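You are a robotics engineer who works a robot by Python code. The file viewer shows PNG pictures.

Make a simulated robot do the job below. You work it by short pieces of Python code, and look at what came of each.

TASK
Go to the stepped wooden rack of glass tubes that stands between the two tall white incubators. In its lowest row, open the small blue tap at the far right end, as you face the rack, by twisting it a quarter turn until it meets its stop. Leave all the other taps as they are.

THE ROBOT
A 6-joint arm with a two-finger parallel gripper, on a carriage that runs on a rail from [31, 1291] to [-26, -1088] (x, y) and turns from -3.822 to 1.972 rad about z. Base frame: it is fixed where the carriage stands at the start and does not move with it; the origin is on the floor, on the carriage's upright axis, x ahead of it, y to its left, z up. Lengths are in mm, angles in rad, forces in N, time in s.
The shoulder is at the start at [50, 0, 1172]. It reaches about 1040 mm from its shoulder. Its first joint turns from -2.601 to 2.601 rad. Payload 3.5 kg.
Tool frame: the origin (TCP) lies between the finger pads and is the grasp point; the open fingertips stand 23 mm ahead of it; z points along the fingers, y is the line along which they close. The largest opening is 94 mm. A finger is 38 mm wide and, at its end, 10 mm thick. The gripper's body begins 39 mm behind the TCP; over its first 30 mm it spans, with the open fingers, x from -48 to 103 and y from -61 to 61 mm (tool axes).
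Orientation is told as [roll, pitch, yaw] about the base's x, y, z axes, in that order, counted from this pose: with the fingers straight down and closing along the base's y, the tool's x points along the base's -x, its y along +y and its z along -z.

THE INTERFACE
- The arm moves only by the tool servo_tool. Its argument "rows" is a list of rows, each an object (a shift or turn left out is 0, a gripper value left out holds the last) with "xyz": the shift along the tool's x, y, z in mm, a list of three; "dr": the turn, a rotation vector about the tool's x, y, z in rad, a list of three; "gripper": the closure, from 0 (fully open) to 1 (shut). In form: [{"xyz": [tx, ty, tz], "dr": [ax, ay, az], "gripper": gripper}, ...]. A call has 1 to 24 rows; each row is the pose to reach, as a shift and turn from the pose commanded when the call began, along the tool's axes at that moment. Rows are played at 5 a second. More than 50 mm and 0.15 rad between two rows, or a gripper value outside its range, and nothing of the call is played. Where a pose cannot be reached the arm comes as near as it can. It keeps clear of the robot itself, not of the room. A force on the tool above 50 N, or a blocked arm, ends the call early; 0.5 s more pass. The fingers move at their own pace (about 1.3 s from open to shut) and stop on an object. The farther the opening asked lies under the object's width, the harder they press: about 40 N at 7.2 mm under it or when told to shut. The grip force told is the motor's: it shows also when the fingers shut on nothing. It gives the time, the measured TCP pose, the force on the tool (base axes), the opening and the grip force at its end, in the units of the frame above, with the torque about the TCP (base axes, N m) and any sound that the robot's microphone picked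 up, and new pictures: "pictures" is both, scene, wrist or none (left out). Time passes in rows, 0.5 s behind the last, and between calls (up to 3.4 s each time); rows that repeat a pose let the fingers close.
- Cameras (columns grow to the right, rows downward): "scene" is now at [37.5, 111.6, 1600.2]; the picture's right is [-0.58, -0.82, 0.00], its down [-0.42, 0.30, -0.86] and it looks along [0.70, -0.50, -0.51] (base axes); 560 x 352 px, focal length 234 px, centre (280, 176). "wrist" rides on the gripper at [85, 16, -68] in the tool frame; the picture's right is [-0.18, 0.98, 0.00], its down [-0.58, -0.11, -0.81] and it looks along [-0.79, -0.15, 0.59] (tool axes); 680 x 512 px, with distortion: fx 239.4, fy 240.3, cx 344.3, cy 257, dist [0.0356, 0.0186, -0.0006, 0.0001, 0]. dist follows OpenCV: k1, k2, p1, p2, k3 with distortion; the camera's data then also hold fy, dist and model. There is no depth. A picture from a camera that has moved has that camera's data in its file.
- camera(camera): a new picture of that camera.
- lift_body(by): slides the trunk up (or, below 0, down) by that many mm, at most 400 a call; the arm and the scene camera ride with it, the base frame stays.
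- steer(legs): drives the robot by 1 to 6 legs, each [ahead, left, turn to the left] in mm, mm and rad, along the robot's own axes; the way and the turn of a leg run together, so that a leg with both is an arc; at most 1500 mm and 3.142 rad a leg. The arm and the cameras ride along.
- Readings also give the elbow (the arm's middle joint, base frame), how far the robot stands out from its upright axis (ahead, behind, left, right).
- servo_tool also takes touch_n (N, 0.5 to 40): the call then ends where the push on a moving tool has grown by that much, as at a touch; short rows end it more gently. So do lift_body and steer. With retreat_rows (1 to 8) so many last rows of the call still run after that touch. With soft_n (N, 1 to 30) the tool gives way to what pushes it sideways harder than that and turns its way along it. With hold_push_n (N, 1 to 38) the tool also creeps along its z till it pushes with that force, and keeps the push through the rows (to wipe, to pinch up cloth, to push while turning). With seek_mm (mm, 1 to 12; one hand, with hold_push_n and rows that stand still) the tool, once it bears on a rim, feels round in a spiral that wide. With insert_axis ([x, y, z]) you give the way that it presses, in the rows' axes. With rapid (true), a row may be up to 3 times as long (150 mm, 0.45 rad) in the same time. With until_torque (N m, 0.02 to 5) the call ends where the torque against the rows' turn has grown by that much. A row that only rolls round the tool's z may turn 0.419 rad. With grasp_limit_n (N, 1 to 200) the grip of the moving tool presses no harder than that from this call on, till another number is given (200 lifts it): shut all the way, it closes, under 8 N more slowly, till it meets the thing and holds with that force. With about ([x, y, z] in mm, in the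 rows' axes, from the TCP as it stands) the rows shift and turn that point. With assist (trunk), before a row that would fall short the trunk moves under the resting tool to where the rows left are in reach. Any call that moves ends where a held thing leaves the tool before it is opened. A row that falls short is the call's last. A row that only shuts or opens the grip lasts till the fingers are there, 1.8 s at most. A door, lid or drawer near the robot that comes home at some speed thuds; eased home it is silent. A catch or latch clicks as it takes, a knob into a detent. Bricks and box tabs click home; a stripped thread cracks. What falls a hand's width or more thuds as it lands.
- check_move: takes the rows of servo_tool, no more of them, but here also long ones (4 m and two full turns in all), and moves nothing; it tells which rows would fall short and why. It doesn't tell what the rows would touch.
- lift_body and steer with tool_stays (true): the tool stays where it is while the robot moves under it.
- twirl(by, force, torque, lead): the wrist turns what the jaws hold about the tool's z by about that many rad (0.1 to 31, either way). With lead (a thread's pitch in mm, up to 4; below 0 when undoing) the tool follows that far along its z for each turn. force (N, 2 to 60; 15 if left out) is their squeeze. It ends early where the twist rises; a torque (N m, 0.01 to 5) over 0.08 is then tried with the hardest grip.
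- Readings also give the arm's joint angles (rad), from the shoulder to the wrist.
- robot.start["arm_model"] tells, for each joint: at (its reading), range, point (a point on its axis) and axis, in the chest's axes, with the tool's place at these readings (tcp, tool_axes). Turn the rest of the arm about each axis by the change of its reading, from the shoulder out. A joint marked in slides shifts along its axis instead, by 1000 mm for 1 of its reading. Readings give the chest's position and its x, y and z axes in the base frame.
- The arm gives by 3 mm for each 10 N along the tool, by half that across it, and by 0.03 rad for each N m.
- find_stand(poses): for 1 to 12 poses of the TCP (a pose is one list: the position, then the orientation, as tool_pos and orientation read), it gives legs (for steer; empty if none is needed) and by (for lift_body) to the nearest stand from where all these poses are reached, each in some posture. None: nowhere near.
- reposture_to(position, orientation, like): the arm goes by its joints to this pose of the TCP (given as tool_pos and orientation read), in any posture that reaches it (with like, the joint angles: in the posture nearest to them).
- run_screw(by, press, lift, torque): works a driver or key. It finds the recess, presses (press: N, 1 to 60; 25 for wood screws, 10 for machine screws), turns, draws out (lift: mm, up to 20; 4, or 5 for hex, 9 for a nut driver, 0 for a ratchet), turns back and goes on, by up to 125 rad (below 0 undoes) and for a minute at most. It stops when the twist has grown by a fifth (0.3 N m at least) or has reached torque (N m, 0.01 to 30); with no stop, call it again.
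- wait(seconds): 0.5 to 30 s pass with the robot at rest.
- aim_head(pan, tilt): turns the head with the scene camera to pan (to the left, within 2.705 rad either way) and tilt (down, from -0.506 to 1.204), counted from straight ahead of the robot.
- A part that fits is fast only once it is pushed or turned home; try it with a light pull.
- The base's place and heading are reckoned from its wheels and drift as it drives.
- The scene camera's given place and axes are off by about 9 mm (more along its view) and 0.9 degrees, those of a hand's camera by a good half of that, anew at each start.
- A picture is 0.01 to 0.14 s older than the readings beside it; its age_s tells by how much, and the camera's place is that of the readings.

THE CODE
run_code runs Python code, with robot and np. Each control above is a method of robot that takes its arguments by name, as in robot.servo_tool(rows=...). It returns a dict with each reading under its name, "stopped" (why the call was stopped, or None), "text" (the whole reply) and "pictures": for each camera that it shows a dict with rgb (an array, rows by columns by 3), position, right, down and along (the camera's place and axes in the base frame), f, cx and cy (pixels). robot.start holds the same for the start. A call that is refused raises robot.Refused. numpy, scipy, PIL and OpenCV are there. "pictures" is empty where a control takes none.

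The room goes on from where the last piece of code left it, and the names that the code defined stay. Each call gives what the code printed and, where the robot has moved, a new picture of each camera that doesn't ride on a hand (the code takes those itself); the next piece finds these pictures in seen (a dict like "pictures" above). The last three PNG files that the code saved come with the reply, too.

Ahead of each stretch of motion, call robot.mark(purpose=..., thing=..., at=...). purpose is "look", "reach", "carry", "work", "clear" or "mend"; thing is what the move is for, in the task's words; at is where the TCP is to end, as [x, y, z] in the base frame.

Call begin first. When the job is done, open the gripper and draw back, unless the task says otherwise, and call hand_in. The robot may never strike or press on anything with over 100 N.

Request:
begin()

```text
The code runs in /workdir/runs/start0.
clock: 0.0
tool_pos: [568.1, -171.4, 999.8]
orientation: [-0.001, -0.001, 0.0]
wrist_force: [-0.4, 0.7, 0.3]
ft_torque: [0.03, 0.02, -0.01]
grip_width: 94.0
finger_force: 0.0
joint angles: [0.319, 0.0, 0.079, 0.066, 0.0, -1.571, -0.319]
elbow: [473.0, -140.1, 1172.6]
trunk travel left (down, up): [-697.0, 273.0]
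robot x, y, heading: [-1.7, -2.2, -0.004]
stands out: [616.0, 219.0, 1504.0, 1301.0]
chest position: [0.8, -0.8, 1171.7]
chest axes: [[1.0, 0.0, 0.0], [0.0, 1.0, 0.0], [0.0, 0.0, 1.0]]
head pan, tilt: [-0.616, 0.538]
at 0 s; pictures: scene
```

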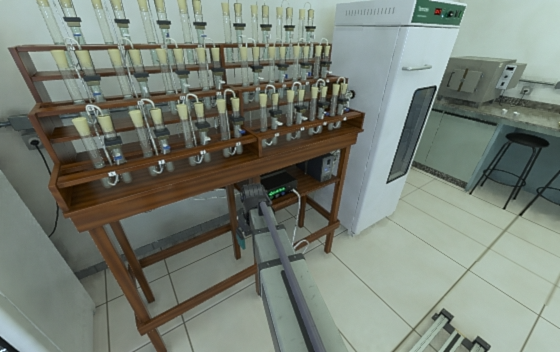

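```python
from PIL import Image
s=robot.start
for k,v in s.items():
    if k not in('pictures','text'): print(k,v)
p=s['pictures']['scene']
print({k:v for k,v in p.items() if k!='rgb'})
Image.fromarray(p['rgb']).resize((1680,1056),Image.LANCZOS).save('s.png')
w=robot.camera(camera='wrist')
print(w['text'])
p=w['pictures']['wrist']
print({k:v for k,v in p.items() if k!='rgb'})
Image.fromarray(p['rgb']).resize((1360,1024),Image.LANCZOS).save('w.png')
```

```text
stopped None
clock 0.0
tool_pos [568.1, -171.4, 999.8]
orientation [-0.001, -0.001, 0.0]
wrist_force [-0.4, 0.7, 0.3]
ft_torque [0.03, 0.02, -0.01]
grip_width 94.0
finger_force 0.0
joint angles [0.319, 0.0, 0.079, 0.066, 0.0, -1.571, -0.319]
elbow [473.0, -140.1, 1172.6]
trunk travel left (down, up) [-697.0, 273.0]
robot x, y, heading [-1.7, -2.2, -0.004]
stands out [616.0, 219.0, 1504.0, 1301.0]
chest position [0.8, -0.8, 1171.7]
chest axes [[1.0, 0.0, 0.0], [0.0, 1.0, 0.0], [0.0, 0.0, 1.0]]
head pan, tilt [-0.616, 0.538]
arm_model {'at': [0.3187, 0.0, 0.07871, 0.06667, -0.00017, -1.5708, -0.3187], 'range': [[-2.56563, 2.56563], [0.0, 0.0], [0.0, 0.24435], [0.0, 0.24435], [-2.86234, 2.86234], [-2.00713, 2.00713], [-3.00197, 3.00197]], 'point': [[50.0, 0.0, -110.0], [50.0, 0.0, 0.0], [390.7, -112.4, 0.0], [473.0, -139.6, 0.0], [473.0, -139.6, 0.0], [567.9, -170.9, 0.0], [567.9, -170.9, -65.0]], 'axis': [[0.0, 0.0, -1.0], [0.0, 0.0, 0.0], [0.9497, -0.3133, 0.0], [0.9497, -0.3133, 0.0], [0.9497, -0.3133, 0.0], [-0.3133, -0.9496, 0.0001], [0.0, -0.0001, -1.0]], 'slides': [False, False, True, True, False, False, False], 'tcp': [567.9, -170.9, -172.0], 'tool_axes': [[-1.0, 0.0001, 0.0], [0.0001, 1.0, -0.0001], [0.0, -0.0001, -1.0]]}
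{'position': array([  37.5,  111.6, 1600.2]), 'right': array([-0.5773, -0.8165,  0.    ]), 'down': array([-0.4184,  0.2959, -0.8587]), 'along': array([ 0.7011, -0.4958, -0.5125]), 'f': 233.9, 'cx': 280.0, 'cy': 176.0, 'age_s': 0.102}
taken
{'position': array([ 482.3, -156.4, 1068.5]), 'right': array([1.830e-01, 9.831e-01, 9.000e-04]), 'down': array([ 0.5814, -0.109 ,  0.8063]), 'along': array([ 0.7928, -0.147 , -0.5915]), 'f': 239.4, 'cx': 344.3, 'cy': 257.0, 'fy': 240.3, 'dist': array([ 0.0356,  0.0186, -0.0006,  0.0001,  0.    ]), 'model': 'radial', 'age_s': 0.098}
at 0 s; pictures: s.png, w.png
```

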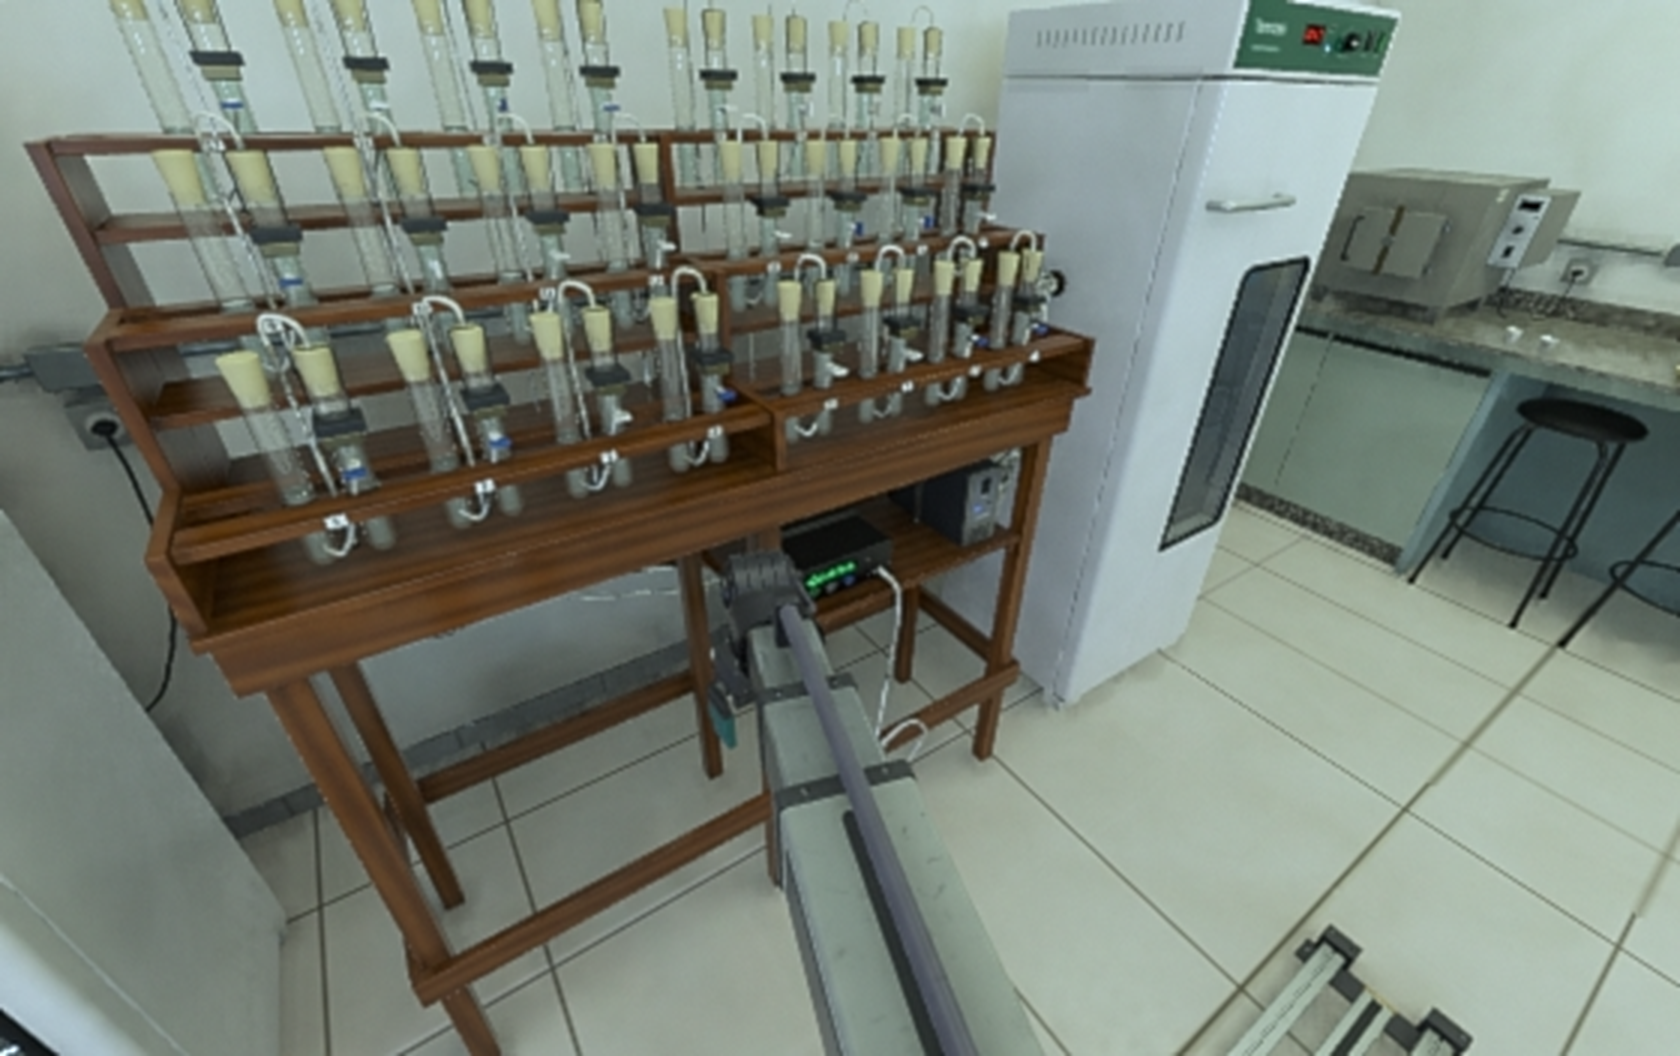

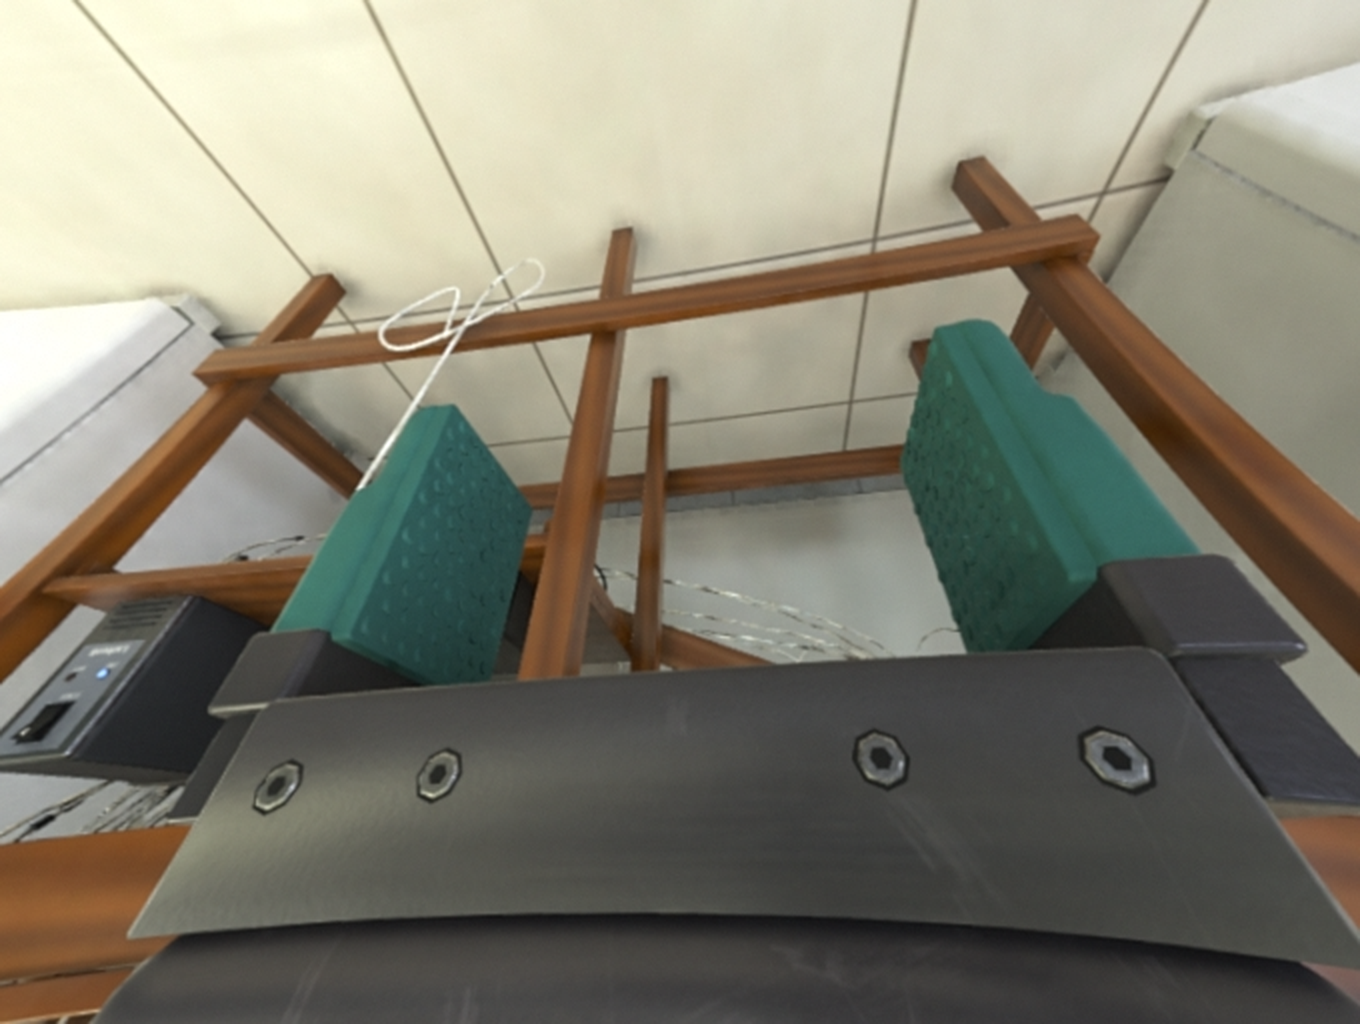

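```python
import cv2
from scipy.spatial.transform import Rotation as Rot
def ray(p,u,v):
    if 'dist' in p and p.get('dist') is not None:
        K=np.array([[p['f'],0,p['cx']],[0,p.get('fy',p['f']),p['cy']],[0,0,1]])
        x,y=cv2.undistortPointsIter(np.array([[[u,v]]],float),K,np.array(p['dist']),None,None,(3,100,1e-9))[0,0]
    else:
        x=(u-p['cx'])/p['f'];y=(v-p['cy'])/p['f']
    d=np.array(p['along'])+x*np.array(p['right'])+y*np.array(p['down'])
    return np.array(p['position'],float),d/np.linalg.norm(d)
def onz(p,u,v,z):
    o,d=ray(p,u,v);return o+d*(z-o[2])/d[2]
def onx(p,u,v,x):
    o,d=ray(p,u,v);return o+d*(x-o[0])/d[0]
def proj(p,P):
    d=np.array(P,float)-p['position']
    c=np.array([d@p['right'],d@p['down'],d@p['along']])
    x,y=c[0]/c[2],c[1]/c[2]
    if p.get('dist') is not None:
        k1,k2,p1,p2,k3=p['dist'];r2=x*x+y*y;k=1+k1*r2+k2*r2*r2+k3*r2**3
        x,y=x*k+2*p1*x*y+p2*(r2+2*x*x),y*k+p1*(r2+2*y*y)+2*p2*x*y
    return np.array([p['cx']+p['f']*x,p['cy']+p.get('fy',p['f'])*y])
def tri(obs):
    A=np.zeros((3,3));b=np.zeros(3)
    for p,u,v in obs:
        o,d=ray(p,u,v);M=np.eye(3)-np.outer(d,d);A+=M;b+=M@o
    X=np.linalg.solve(A,b)
    return X,[np.round(proj(p,X)-[u,v],1) for p,u,v in obs]
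def crop(p,x0,y0,x1,y1,k,name):
    im=Image.fromarray(p['rgb']).crop((x0,y0,x1,y1)).resize(((x1-x0)*k,(y1-y0)*k),Image.BICUBIC);im.save(name)
S0=s['pictures']['scene'];W0=w['pictures']['wrist']
for n,(u,v) in dict(fr=(983,757),fm=(778,885),bl=(452,905),bm=(712,777),br=(902,680),inc=(1060,705),inc2=(1180,640),rail=(1335,940)).items():
    print(n,onz(S0,u/3,v/3,0).round())
for n,(u,v) in dict(fr=(330,275),fm=(622,228),fl=(972,158),bm=(660,377)).items():
    print(n,onz(W0,u/2,v/2,0).round())
for x in (700,750,800,850):
    print(x,onx(S0,1040/3,329/3,x).round(),onx(S0,355/3,478/3,x).round(),onx(S0,1090/3,340/3,x).round(),onx(S0,150/3,565/3,x).round())
crop(S0,280,60,380,150,10,'c.png')
```

```text
fr [  940. -1030.     0.]
fm [ 946. -349.    0.]
bl [1345.  300.    0.]
bm [1326. -362.    0.]
br [ 1319. -1043.     0.]
inc [  947. -1375.    -0.]
inc2 [  911. -1968.     0.]
rail [  113. -1302.     0.]
fr [  900. -1035.     0.]
fm [ 912. -375.    0.]
fl [927. 292.   0.]
bm [1285. -384.    0.]
700 [ 700. -710. 1328.] [ 700.  139. 1336.] [ 700. -833. 1292.] [ 700.  283. 1304.]
750 [ 750. -772. 1308.] [ 750.  142. 1316.] [ 750. -904. 1269.] [ 750.  296. 1281.]
800 [ 800. -834. 1287.] [ 800.  144. 1296.] [ 800. -975. 1246.] [ 800.  309. 1259.]
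850 [ 850. -896. 1267.] [ 850.  146. 1276.] [  850. -1047.  1222.] [ 850.  322. 1237.]
at 0 s; pictures: c.png
```

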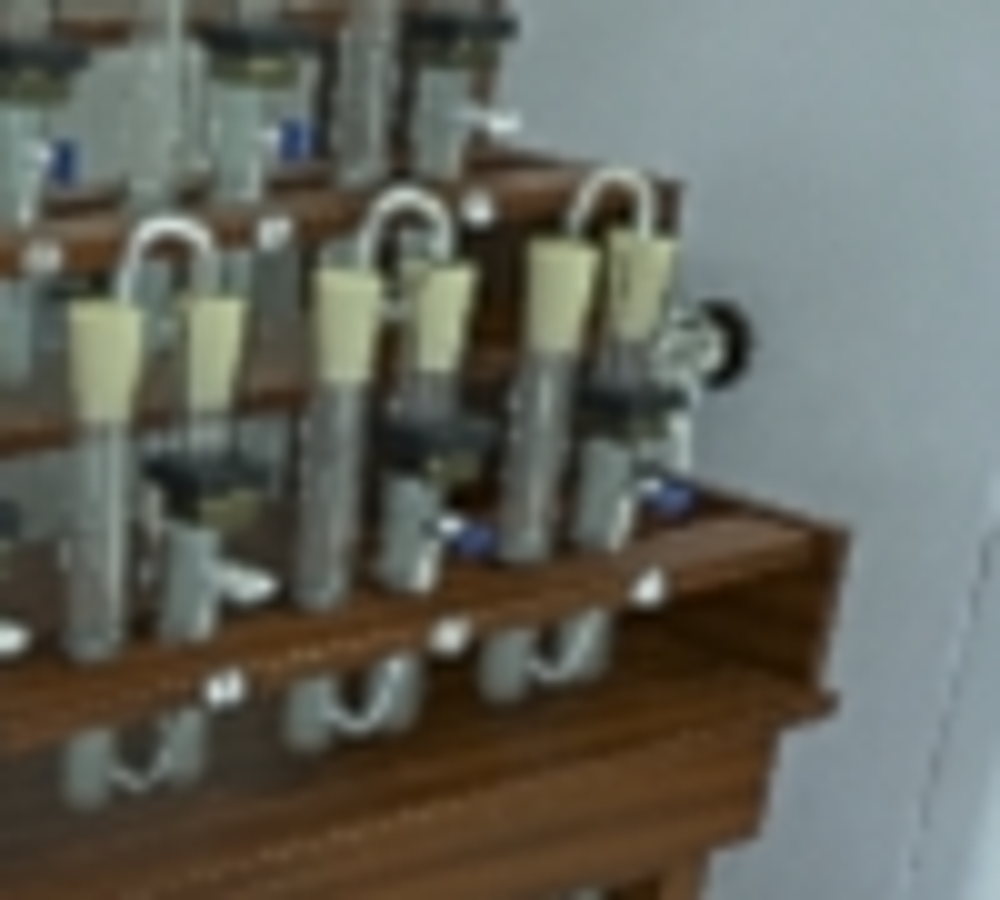

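```python
robot.mark(purpose='reach',thing='small blue tap at the far right of the lowest row',at=[551,-871,1000])
r=robot.steer(legs=[[-14,-700,0]])
print(r['text'])
S1=r['pictures']['scene']
print({k:v for k,v in S1.items() if k!='rgb'})
Image.fromarray(S1['rgb']).resize((1680,1056),Image.LANCZOS).save('s.png')
u,v=proj(S1,[900,-950,1250]).astype(int)
print(u,v)
crop(S1,u-50,v-50,u+50,v+40,10,'c.png')
```

```text
clock: 4.1
tool_pos: [550.8, -875.5, 1000.0]
orientation: [-0.001, -0.001, -0.004]
wrist_force: [0.6, 0.6, -1.2]
ft_torque: [0.01, 0.03, 0.01]
grip_width: 94.0
finger_force: 0.0
joint angles: [0.319, 0.0, 0.079, 0.066, 0.0, -1.571, -0.319]
elbow: [456.6, -841.5, 1173.0]
trunk travel left (down, up): [-697.0, 273.0]
robot x, y, heading: [-18.6, -706.1, -0.003]
stands out: [616.0, 219.0, 2207.0, 597.0]
chest position: [-17.8, -703.4, 1171.3]
chest axes: [[1.0, -0.003, 0.0002], [0.003, 1.0, 0.0001], [-0.0002, -0.0001, 1.0]]
head pan, tilt: [-0.616, 0.538]
{'position': array([  20.4, -592.1, 1600.2]), 'right': array([-5.798e-01, -8.148e-01, -2.000e-04]), 'down': array([-0.4174,  0.2973, -0.8587]), 'along': array([ 0.6998, -0.4978, -0.5124]), 'f': 233.9, 'cx': 280.0, 'cy': 176.0, 'age_s': 0.109}
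227 134
at 4 s; pictures: scene, s.png, c.png
```

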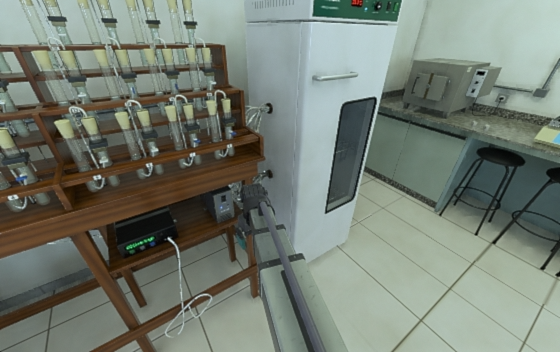

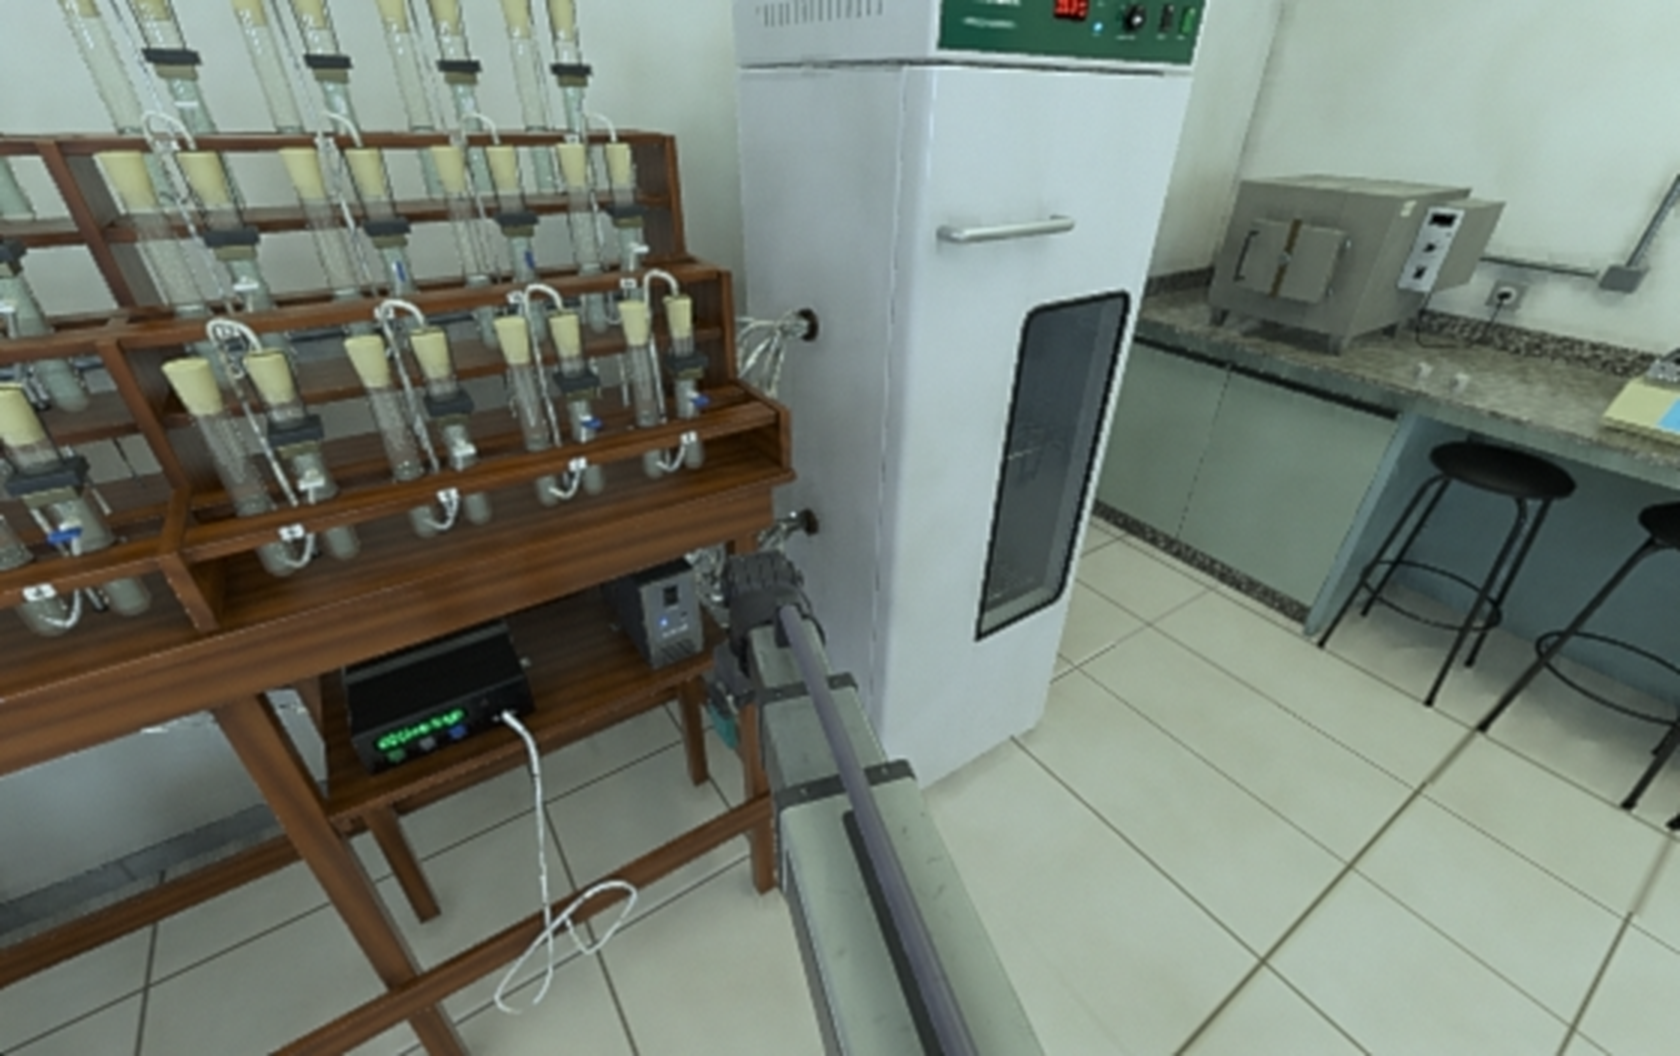

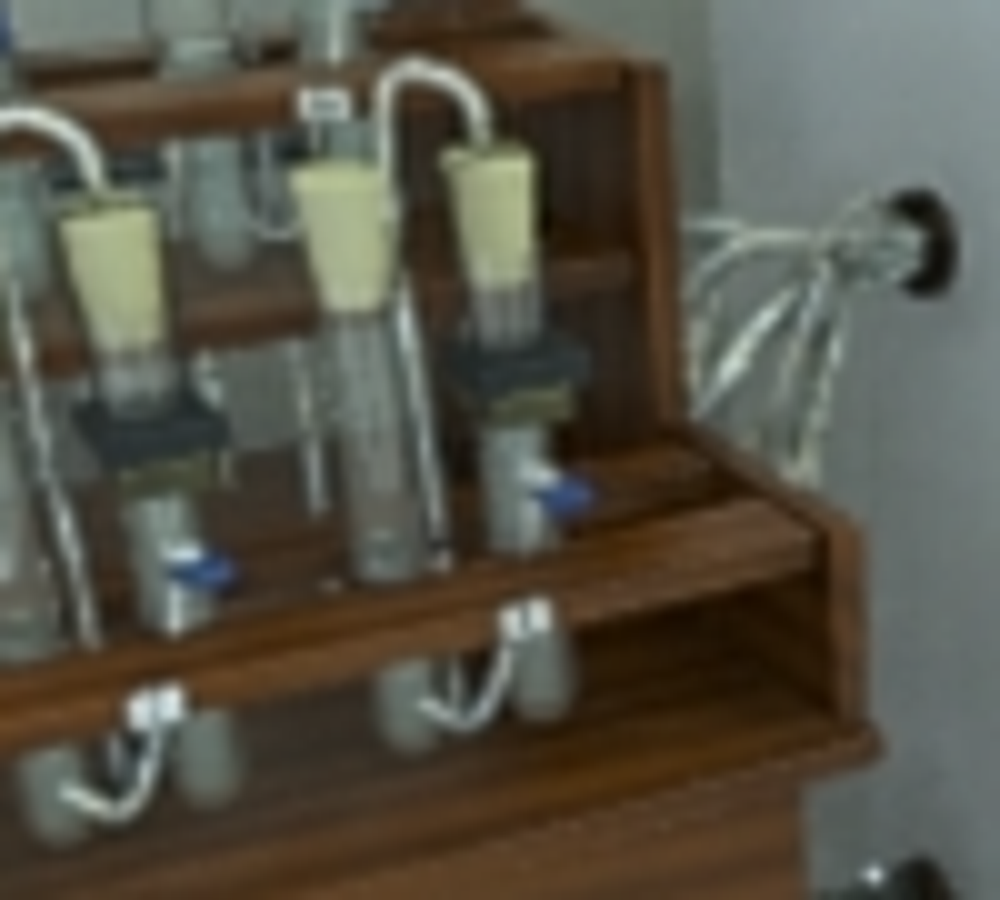

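```python
def c0(x,y): return (S0,280+x/10-.5,60+y/10-.5)
def c1(x,y): return (S1,177+x/10-.5,84+y/10-.5)
for n,a,b in [('tap8',(670,497),(565,497)),('tap7',(470,540),(203,572)),('lab8',(650,587),(527,618)),('lab7',(450,636),(157,706)),('corner',(848,530),(860,520)),('table',(836,705),(882,745)),('cork8',(642,235),(490,155)),('corkL',(563,243),(342,172)),('black',(635,400),(520,365))]:
    print(n,*tri([c0(*a),c1(*b)]))
print('tap4',*tri([(S0,724/3,396/3),(S1,65/3,537/3)]))
print('lab4',*tri([(S0,714/3,432/3),(S1,38/3,593/3)]))
print('lab5',*tri([(S0,830/3,404/3),(S1,290/3,532/3)]))
R0=np.diag([-1.,1,-1])
def Rof(o): return Rot.from_euler('xyz',o).as_matrix()@R0
def oof(R): return Rot.from_matrix(R@R0.T).as_euler('xyz')
print(Rof(r['orientation']))
```

```text
tap8 [ 924.18287784 -985.49779343 1239.88092862] [array([ 0. , -0.1]), array([0. , 0.1])]
tap7 [ 928.92278531 -829.24886595 1240.07672032] [array([-0. , -0.2]), array([0.1, 0.3])]
lab8 [ 902.99882136 -952.9643283  1198.51387325] [array([-0. , -0.2]), array([0.1, 0.2])]
lab7 [ 904.34976919 -795.31922977 1199.49410978] [array([-0. , -0.3]), array([0.1, 0.3])]
corner [  893.53098732 -1115.44456052  1208.37359992] [array([-0. , -0.4]), array([0.1, 0.5])]
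table [  876.22960062 -1111.95645025  1102.93497848] [array([-0. , -0.1]), array([0.1, 0.2])]
cork8 [ 973.58078424 -989.95040178 1374.88670379] [array([ 0., -0.]), array([0., 0.])]
corkL [ 973.35775915 -925.65508451 1376.66399571] [array([ 0., -0.]), array([0., 0.])]
black [ 960.8310477  -987.28604218 1287.95352261] [array([-0. , -0.2]), array([0.1, 0.2])]
tap4 [ 933.09320611 -314.46330801 1241.76828442] [array([-0. , -0.1]), array([0.1, 0.2])]
lab4 [ 909.3856246  -282.36234666 1201.74915465] [array([-0. , -0.2]), array([0.1, 0.3])]
lab5 [ 905.38276216 -482.51365693 1201.67965859] [array([-0. , -0.2]), array([0.1, 0.3])]
[[-9.99991500e-01  4.00098733e-03  9.95991345e-04]
 [ 3.99998733e-03  9.99991496e-01 -1.00399182e-03]
 [-9.99999833e-04 -9.99999333e-04 -9.99999000e-01]]
at 4 s; pictures: none, as the robot has not moved
```

```python
yaw=-0.015
zt=np.array([np.cos(yaw),np.sin(yaw),0]);yt=np.array([0,0,-1.]);xt=np.cross(yt,zt)
Rg=np.column_stack([xt,yt,zt])
tap=np.array([924,-985.5,1240])
pre=tap-125*zt
og=oof(Rg);print(og,np.abs(Rof(og)-Rg).max(),pre)
print(robot.find_stand(poses=[list(pre)+list(og),list(tap)+list(og)])['text'])
robot.mark(purpose='reach',thing='small blue tap at the far right of the lowest row',at=[float(a) for a in pre])
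r=robot.lift_body(by=68)
print(r['text'])
r=robot.reposture_to(position=[float(a) for a in pre],orientation=[float(a) for a in og],like=[0.43,0,0.13,0.13,-1.57,0.42,0])
print(r['text'])
W1=robot.camera(camera='wrist')['pictures']['wrist'];r1=r
Image.fromarray(W1['rgb']).resize((1360,1024),Image.LANCZOS).save('w.png')
print(proj(W1,tap))
```

```text
[-1.57079633  0.          1.55579633] 2.220446049250313e-16 [ 799.01406224 -983.62507031 1240.        ]
legs: None
by: None
clock: 5.5
tool_pos: [550.4, -875.1, 1068.5]
orientation: [-0.001, -0.001, -0.004]
wrist_force: [0.7, 0.1, -0.1]
ft_torque: [0.01, 0.01, 0.04]
grip_width: 94.0
finger_force: 0.0
joint angles: [0.319, 0.0, 0.079, 0.066, 0.0, -1.571, -0.319]
elbow: [454.5, -847.0, 1236.8]
trunk travel left (down, up): [-765.0, 205.0]
robot x, y, heading: [-18.6, -706.4, -0.003]
stands out: [616.0, 219.0, 2208.0, 597.0]
chest position: [-17.1, -704.4, 1240.9]
chest axes: [[1.0, -0.0029, -0.0001], [0.0029, 1.0, 0.0], [0.0001, 0.0, 1.0]]
head pan, tilt: [-0.616, 0.538]
clock: 8.1
tool_pos: [799.7, -984.3, 1240.2]
orientation: [-1.573, 0.003, 1.551]
wrist_force: [0.3, 0.5, -0.1]
ft_torque: [0.03, 0.02, 0.01]
grip_width: 94.0
finger_force: 0.0
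joint angles: [0.433, 0.0, 0.133, 0.122, -1.573, 0.415, 0.0]
elbow: [535.7, -939.8, 1241.6]
trunk travel left (down, up): [-765.0, 205.0]
robot x, y, heading: [-18.6, -706.4, -0.003]
stands out: [841.0, 219.0, 2208.0, 597.0]
chest position: [-17.1, -704.3, 1240.8]
chest axes: [[1.0, -0.003, 0.0], [0.003, 1.0, -0.0001], [0.0, 0.0001, 1.0]]
head pan, tilt: [-0.616, 0.538]
[346.00441696 121.2516146 ]
at 8 s; pictures: scene, w.png
```

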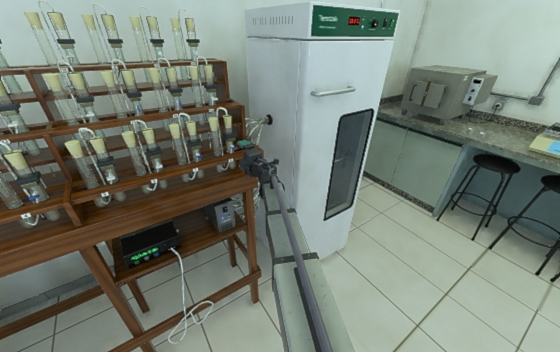

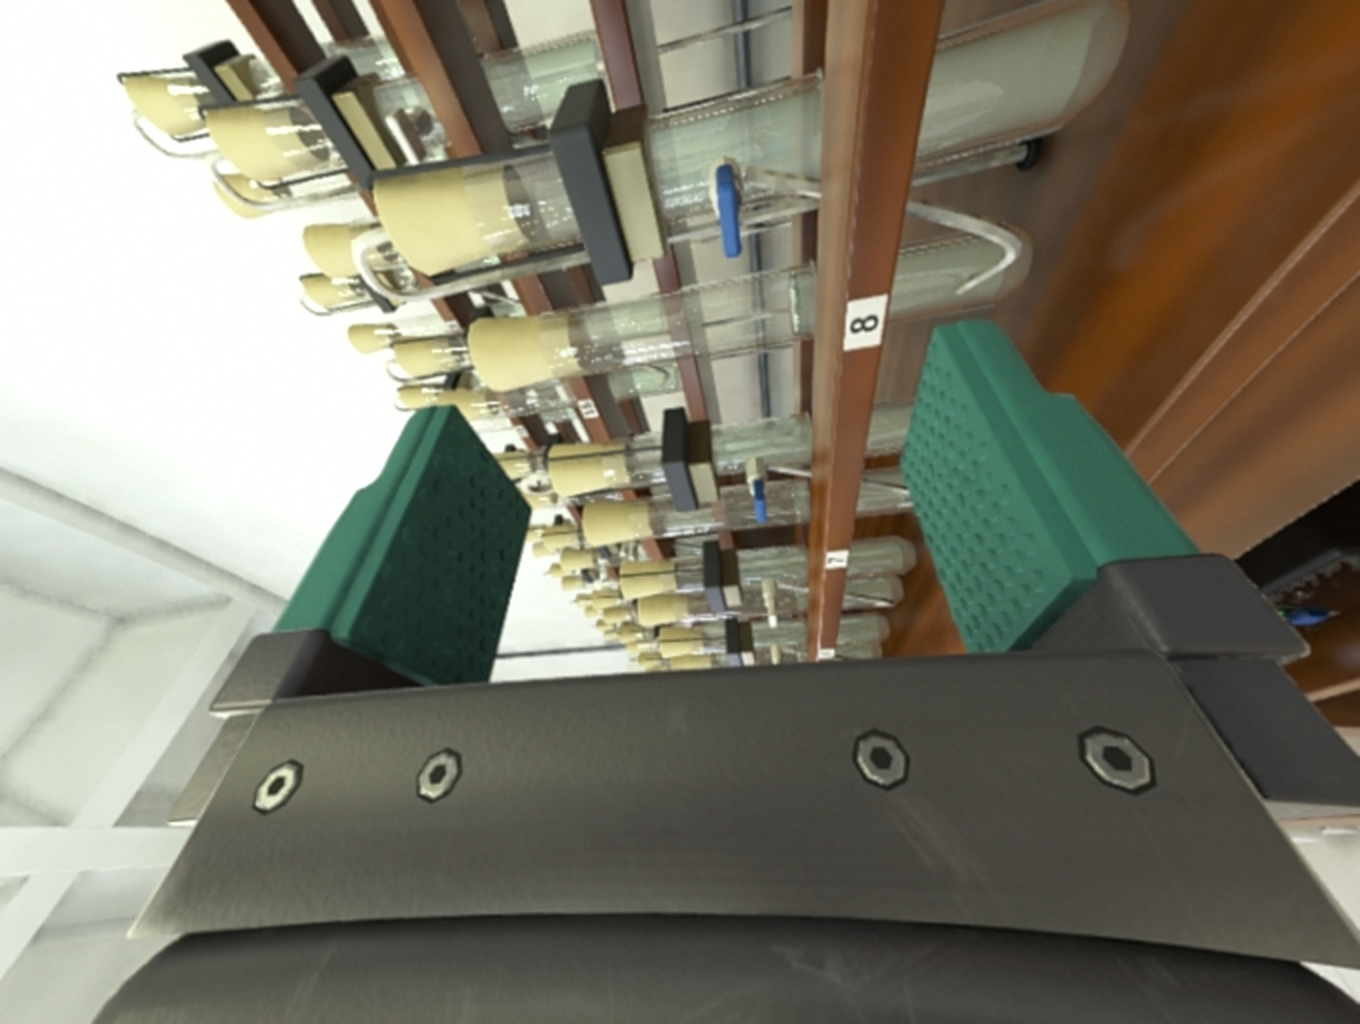

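```python
def avg(cam,n=6):
    ps=[robot.camera(camera=cam)['pictures'][cam] for _ in range(n)]
    p=dict(ps[-1]);p['rgb']=np.mean([q['rgb'] for q in ps],0).round().astype(np.uint8)
    for k in('position','right','down','along'): p[k]=np.mean([q[k] for q in ps],0)
    return p
def projN(p,P):
    d=P-p['position']
    x=(d@p['right'])/(d@p['along']);y=(d@p['down'])/(d@p['along'])
    if p.get('dist') is not None:
        k1,k2,p1,p2,k3=p['dist'];r2=x*x+y*y;k=1+k1*r2+k2*r2*r2+k3*r2**3
        x,y=x*k+2*p1*x*y+p2*(r2+2*x*x),y*k+p1*(r2+2*y*y)+2*p2*x*y
    return p['cx']+p['f']*x,p['cy']+p.get('fy',p['f'])*y
def plane(p,X,yl,yr,zt_,zb,k,name,step=10):
    ys=yl-np.arange(int((yl-yr)*k))/k;zs=zt_-np.arange(int((zt_-zb)*k))/k
    Y,Z=np.meshgrid(ys,zs);P=np.stack([np.full_like(Y,X),Y,Z],-1)
    u,v=projN(p,P)
    im=cv2.remap(p['rgb'],u.astype(np.float32),v.astype(np.float32),cv2.INTER_CUBIC)
    for y in range(int(np.ceil(yr/step))*step,int(yl)+1,step):
        c=int((yl-y)*k);cv2.line(im,(c,0),(c,14),(255,0,0),1);cv2.putText(im,str(y),(c-20,28),0,0.45,(255,0,0),1)
    for z in range(int(np.ceil(zb/step))*step,int(zt_)+1,step):
        c=int((zt_-z)*k);cv2.line(im,(0,c),(14,c),(255,0,0),1);cv2.putText(im,str(z),(16,c+4),0,0.45,(255,0,0),1)
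    Image.fromarray(im).save(name);return im
W1=avg('wrist');S2=avg('scene')
print({k:v for k,v in W1.items() if k!='rgb'})
plane(W1,924,-920,-1060,1300,1170,8,'p.png')
crop(W1,330,60,430,150,11,'c.png')
crop(W1,350,210,440,290,11,'c2.png')
```

```text
{'position': array([  729.6, -1068.8,  1224.9]), 'right': array([ 0.0035,  0.1855, -0.9826]), 'down': array([-0.795 ,  0.5966,  0.1098]), 'along': array([0.6065, 0.7808, 0.1495]), 'f': 239.4, 'cx': 344.3, 'cy': 257.0, 'fy': 240.3, 'dist': array([ 0.0356,  0.0186, -0.0006,  0.0001,  0.    ]), 'model': 'radial', 'age_s': 0.108}
at 8 s; pictures: p.png, c.png, c2.png
```

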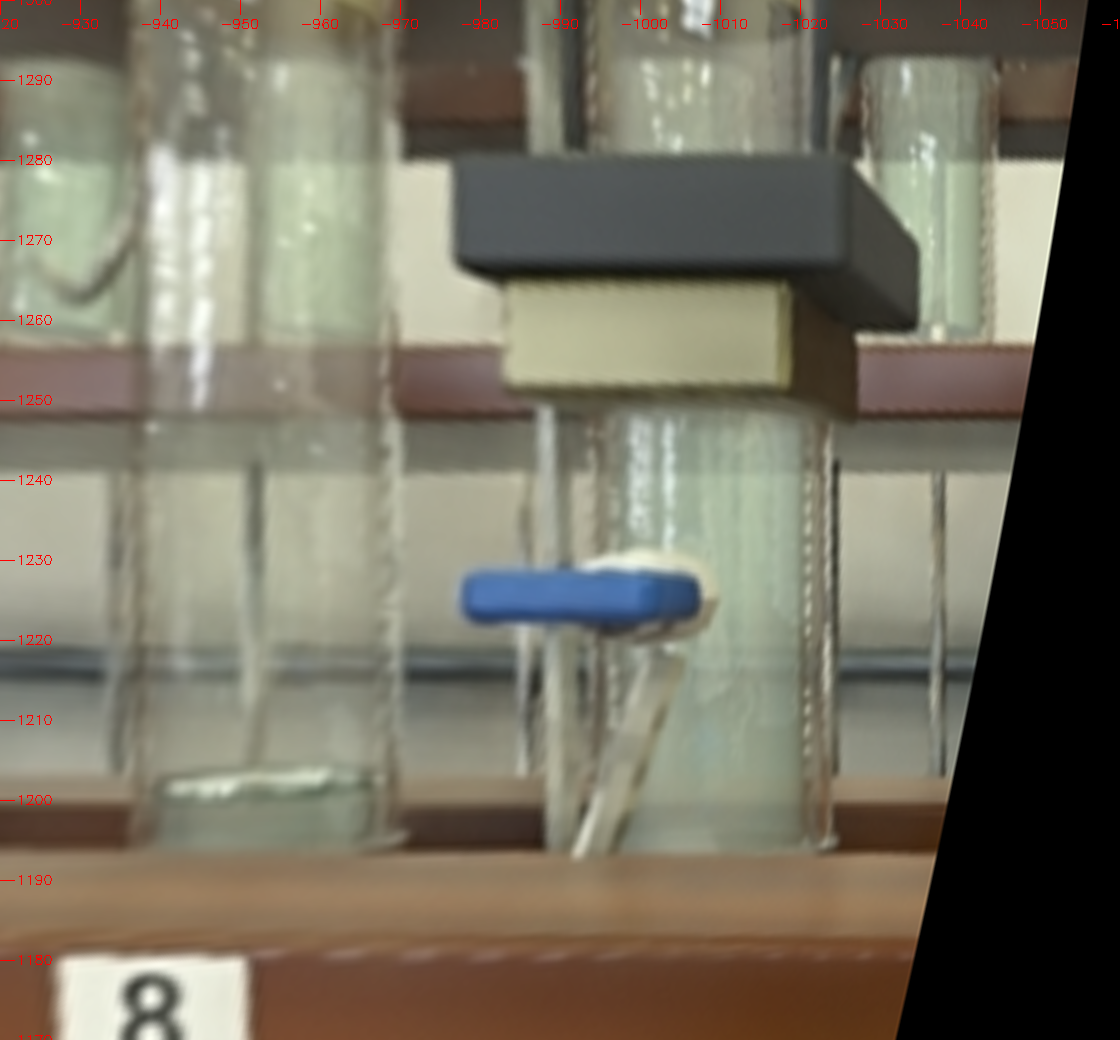

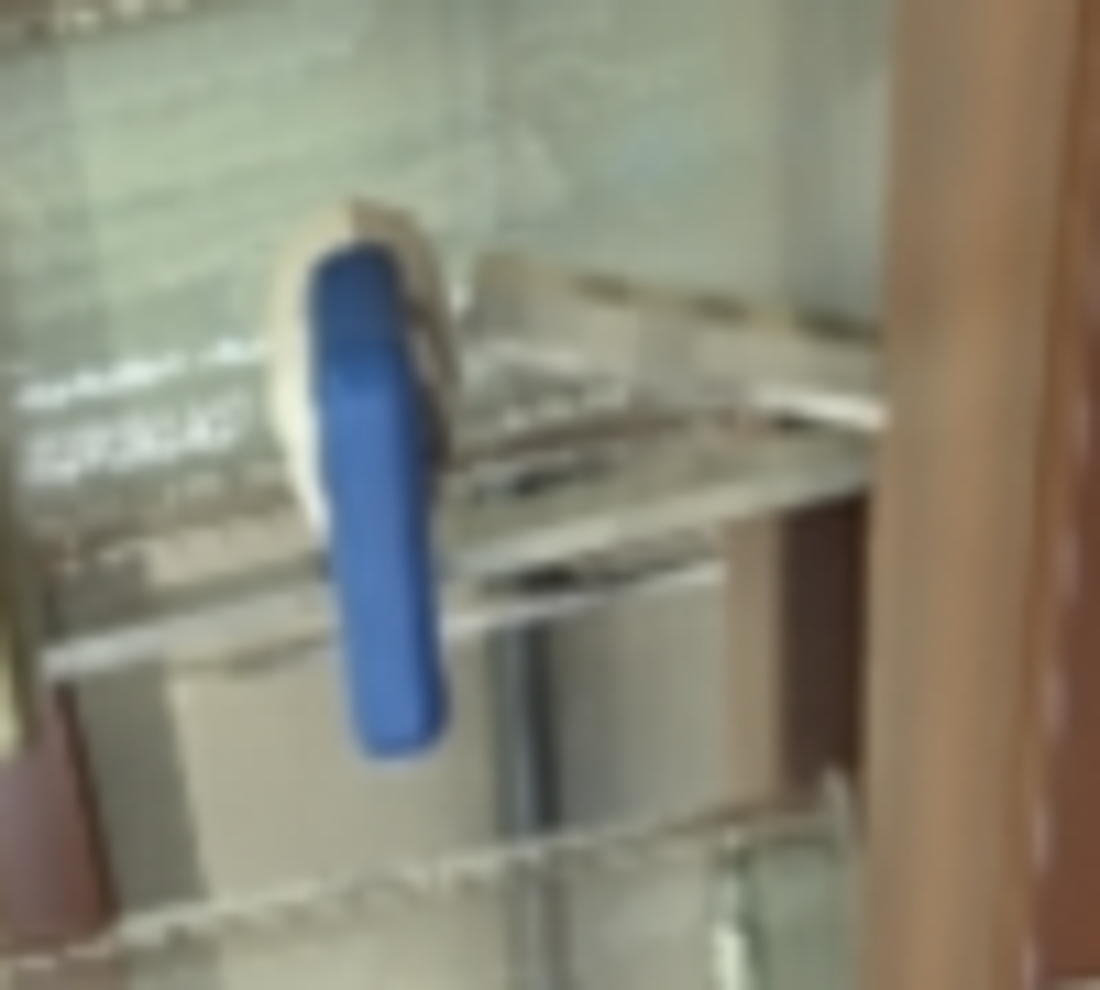

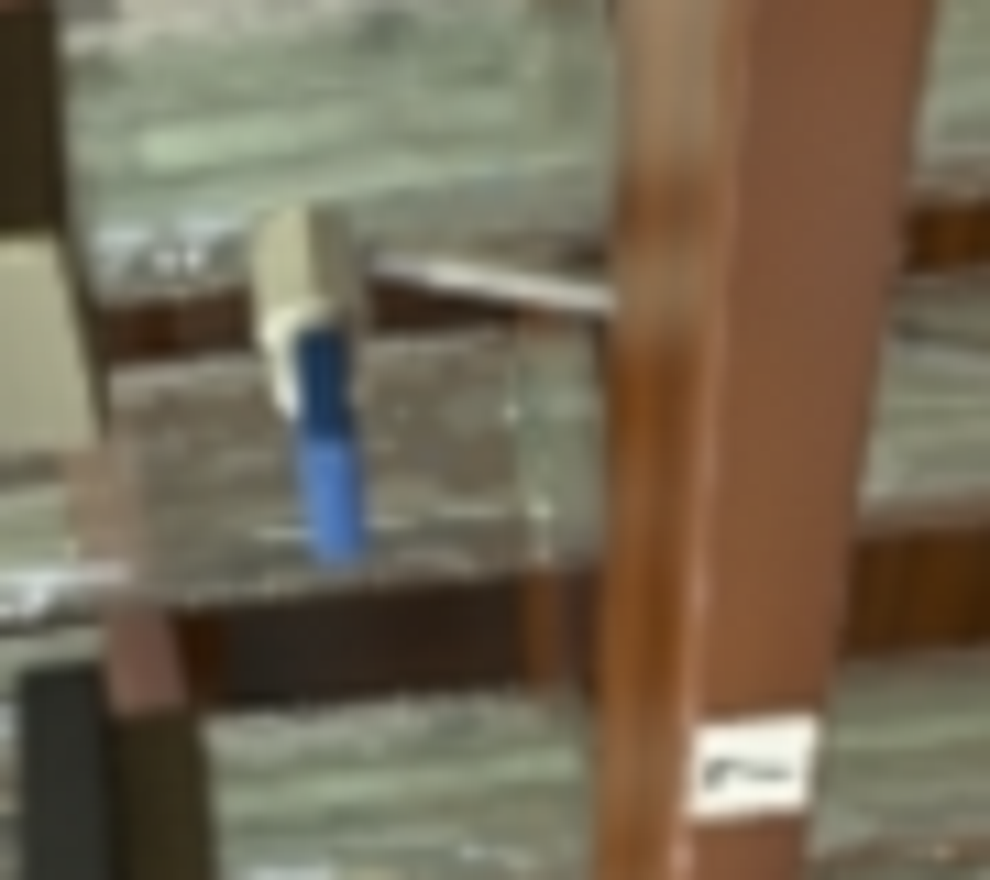

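```python
R1=Rof(r1['orientation']);T1=np.array(r1['tool_pos'])
def totool(p,R,T):
    q=dict(p);q['position']=R.T@(p['position']-T)
    for k in('right','down','along'):q[k]=R.T@p[k]
    return q
Ct=totool(W1,R1,T1);print({k:np.round(Ct[k],4) for k in('position','right','down','along')})
Ct0=totool(W0,Rof(s['orientation']),np.array(s['tool_pos']));print({k:np.round(Ct0[k],4) for k in('position','right','down','along')})
def overlay(p,C,half,box,k,name):
    x0,y0,x1,y1=box
    im=np.array(Image.fromarray(p['rgb']).crop(box).resize(((x1-x0)*k,(y1-y0)*k),Image.BICUBIC))
    im=(255*(im/255.)**0.7).astype(np.uint8)
    if C is not None:
      for sy in(-half,half):
        pts=[[19,sy,-23],[19,sy,23],[-19,sy,23],[-19,sy,-23]]
        for P in pts:
            q=(proj(C,P)+.5-[x0,y0])*k
            cv2.circle(im,tuple(int(a) for a in q),4,(255,0,0),1)
    Image.fromarray(im).save(name)
overlay(W1,Ct,47,(95,190,285,370),6,'a.png')
overlay(W1,Ct,47,(435,145,665,345),6,'b.png')
overlay(W1,None,47,(50,300,680,500),3,'c.png')
```

```text
{'position': array([ 85.8248,  15.4067, -68.4477]), 'right': array([-0.1885,  0.982 , -0.0023]), 'down': array([-0.5804, -0.1133, -0.8064]), 'along': array([-0.7922, -0.1506,  0.5913])}
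{'position': array([ 85.7313,  14.9312, -68.8007]), 'right': array([-0.183 ,  0.9831, -0.0017]), 'down': array([-0.5822, -0.1098, -0.8056]), 'along': array([-0.7922, -0.1464,  0.5924])}
at 8 s; pictures: a.png, b.png, c.png
```

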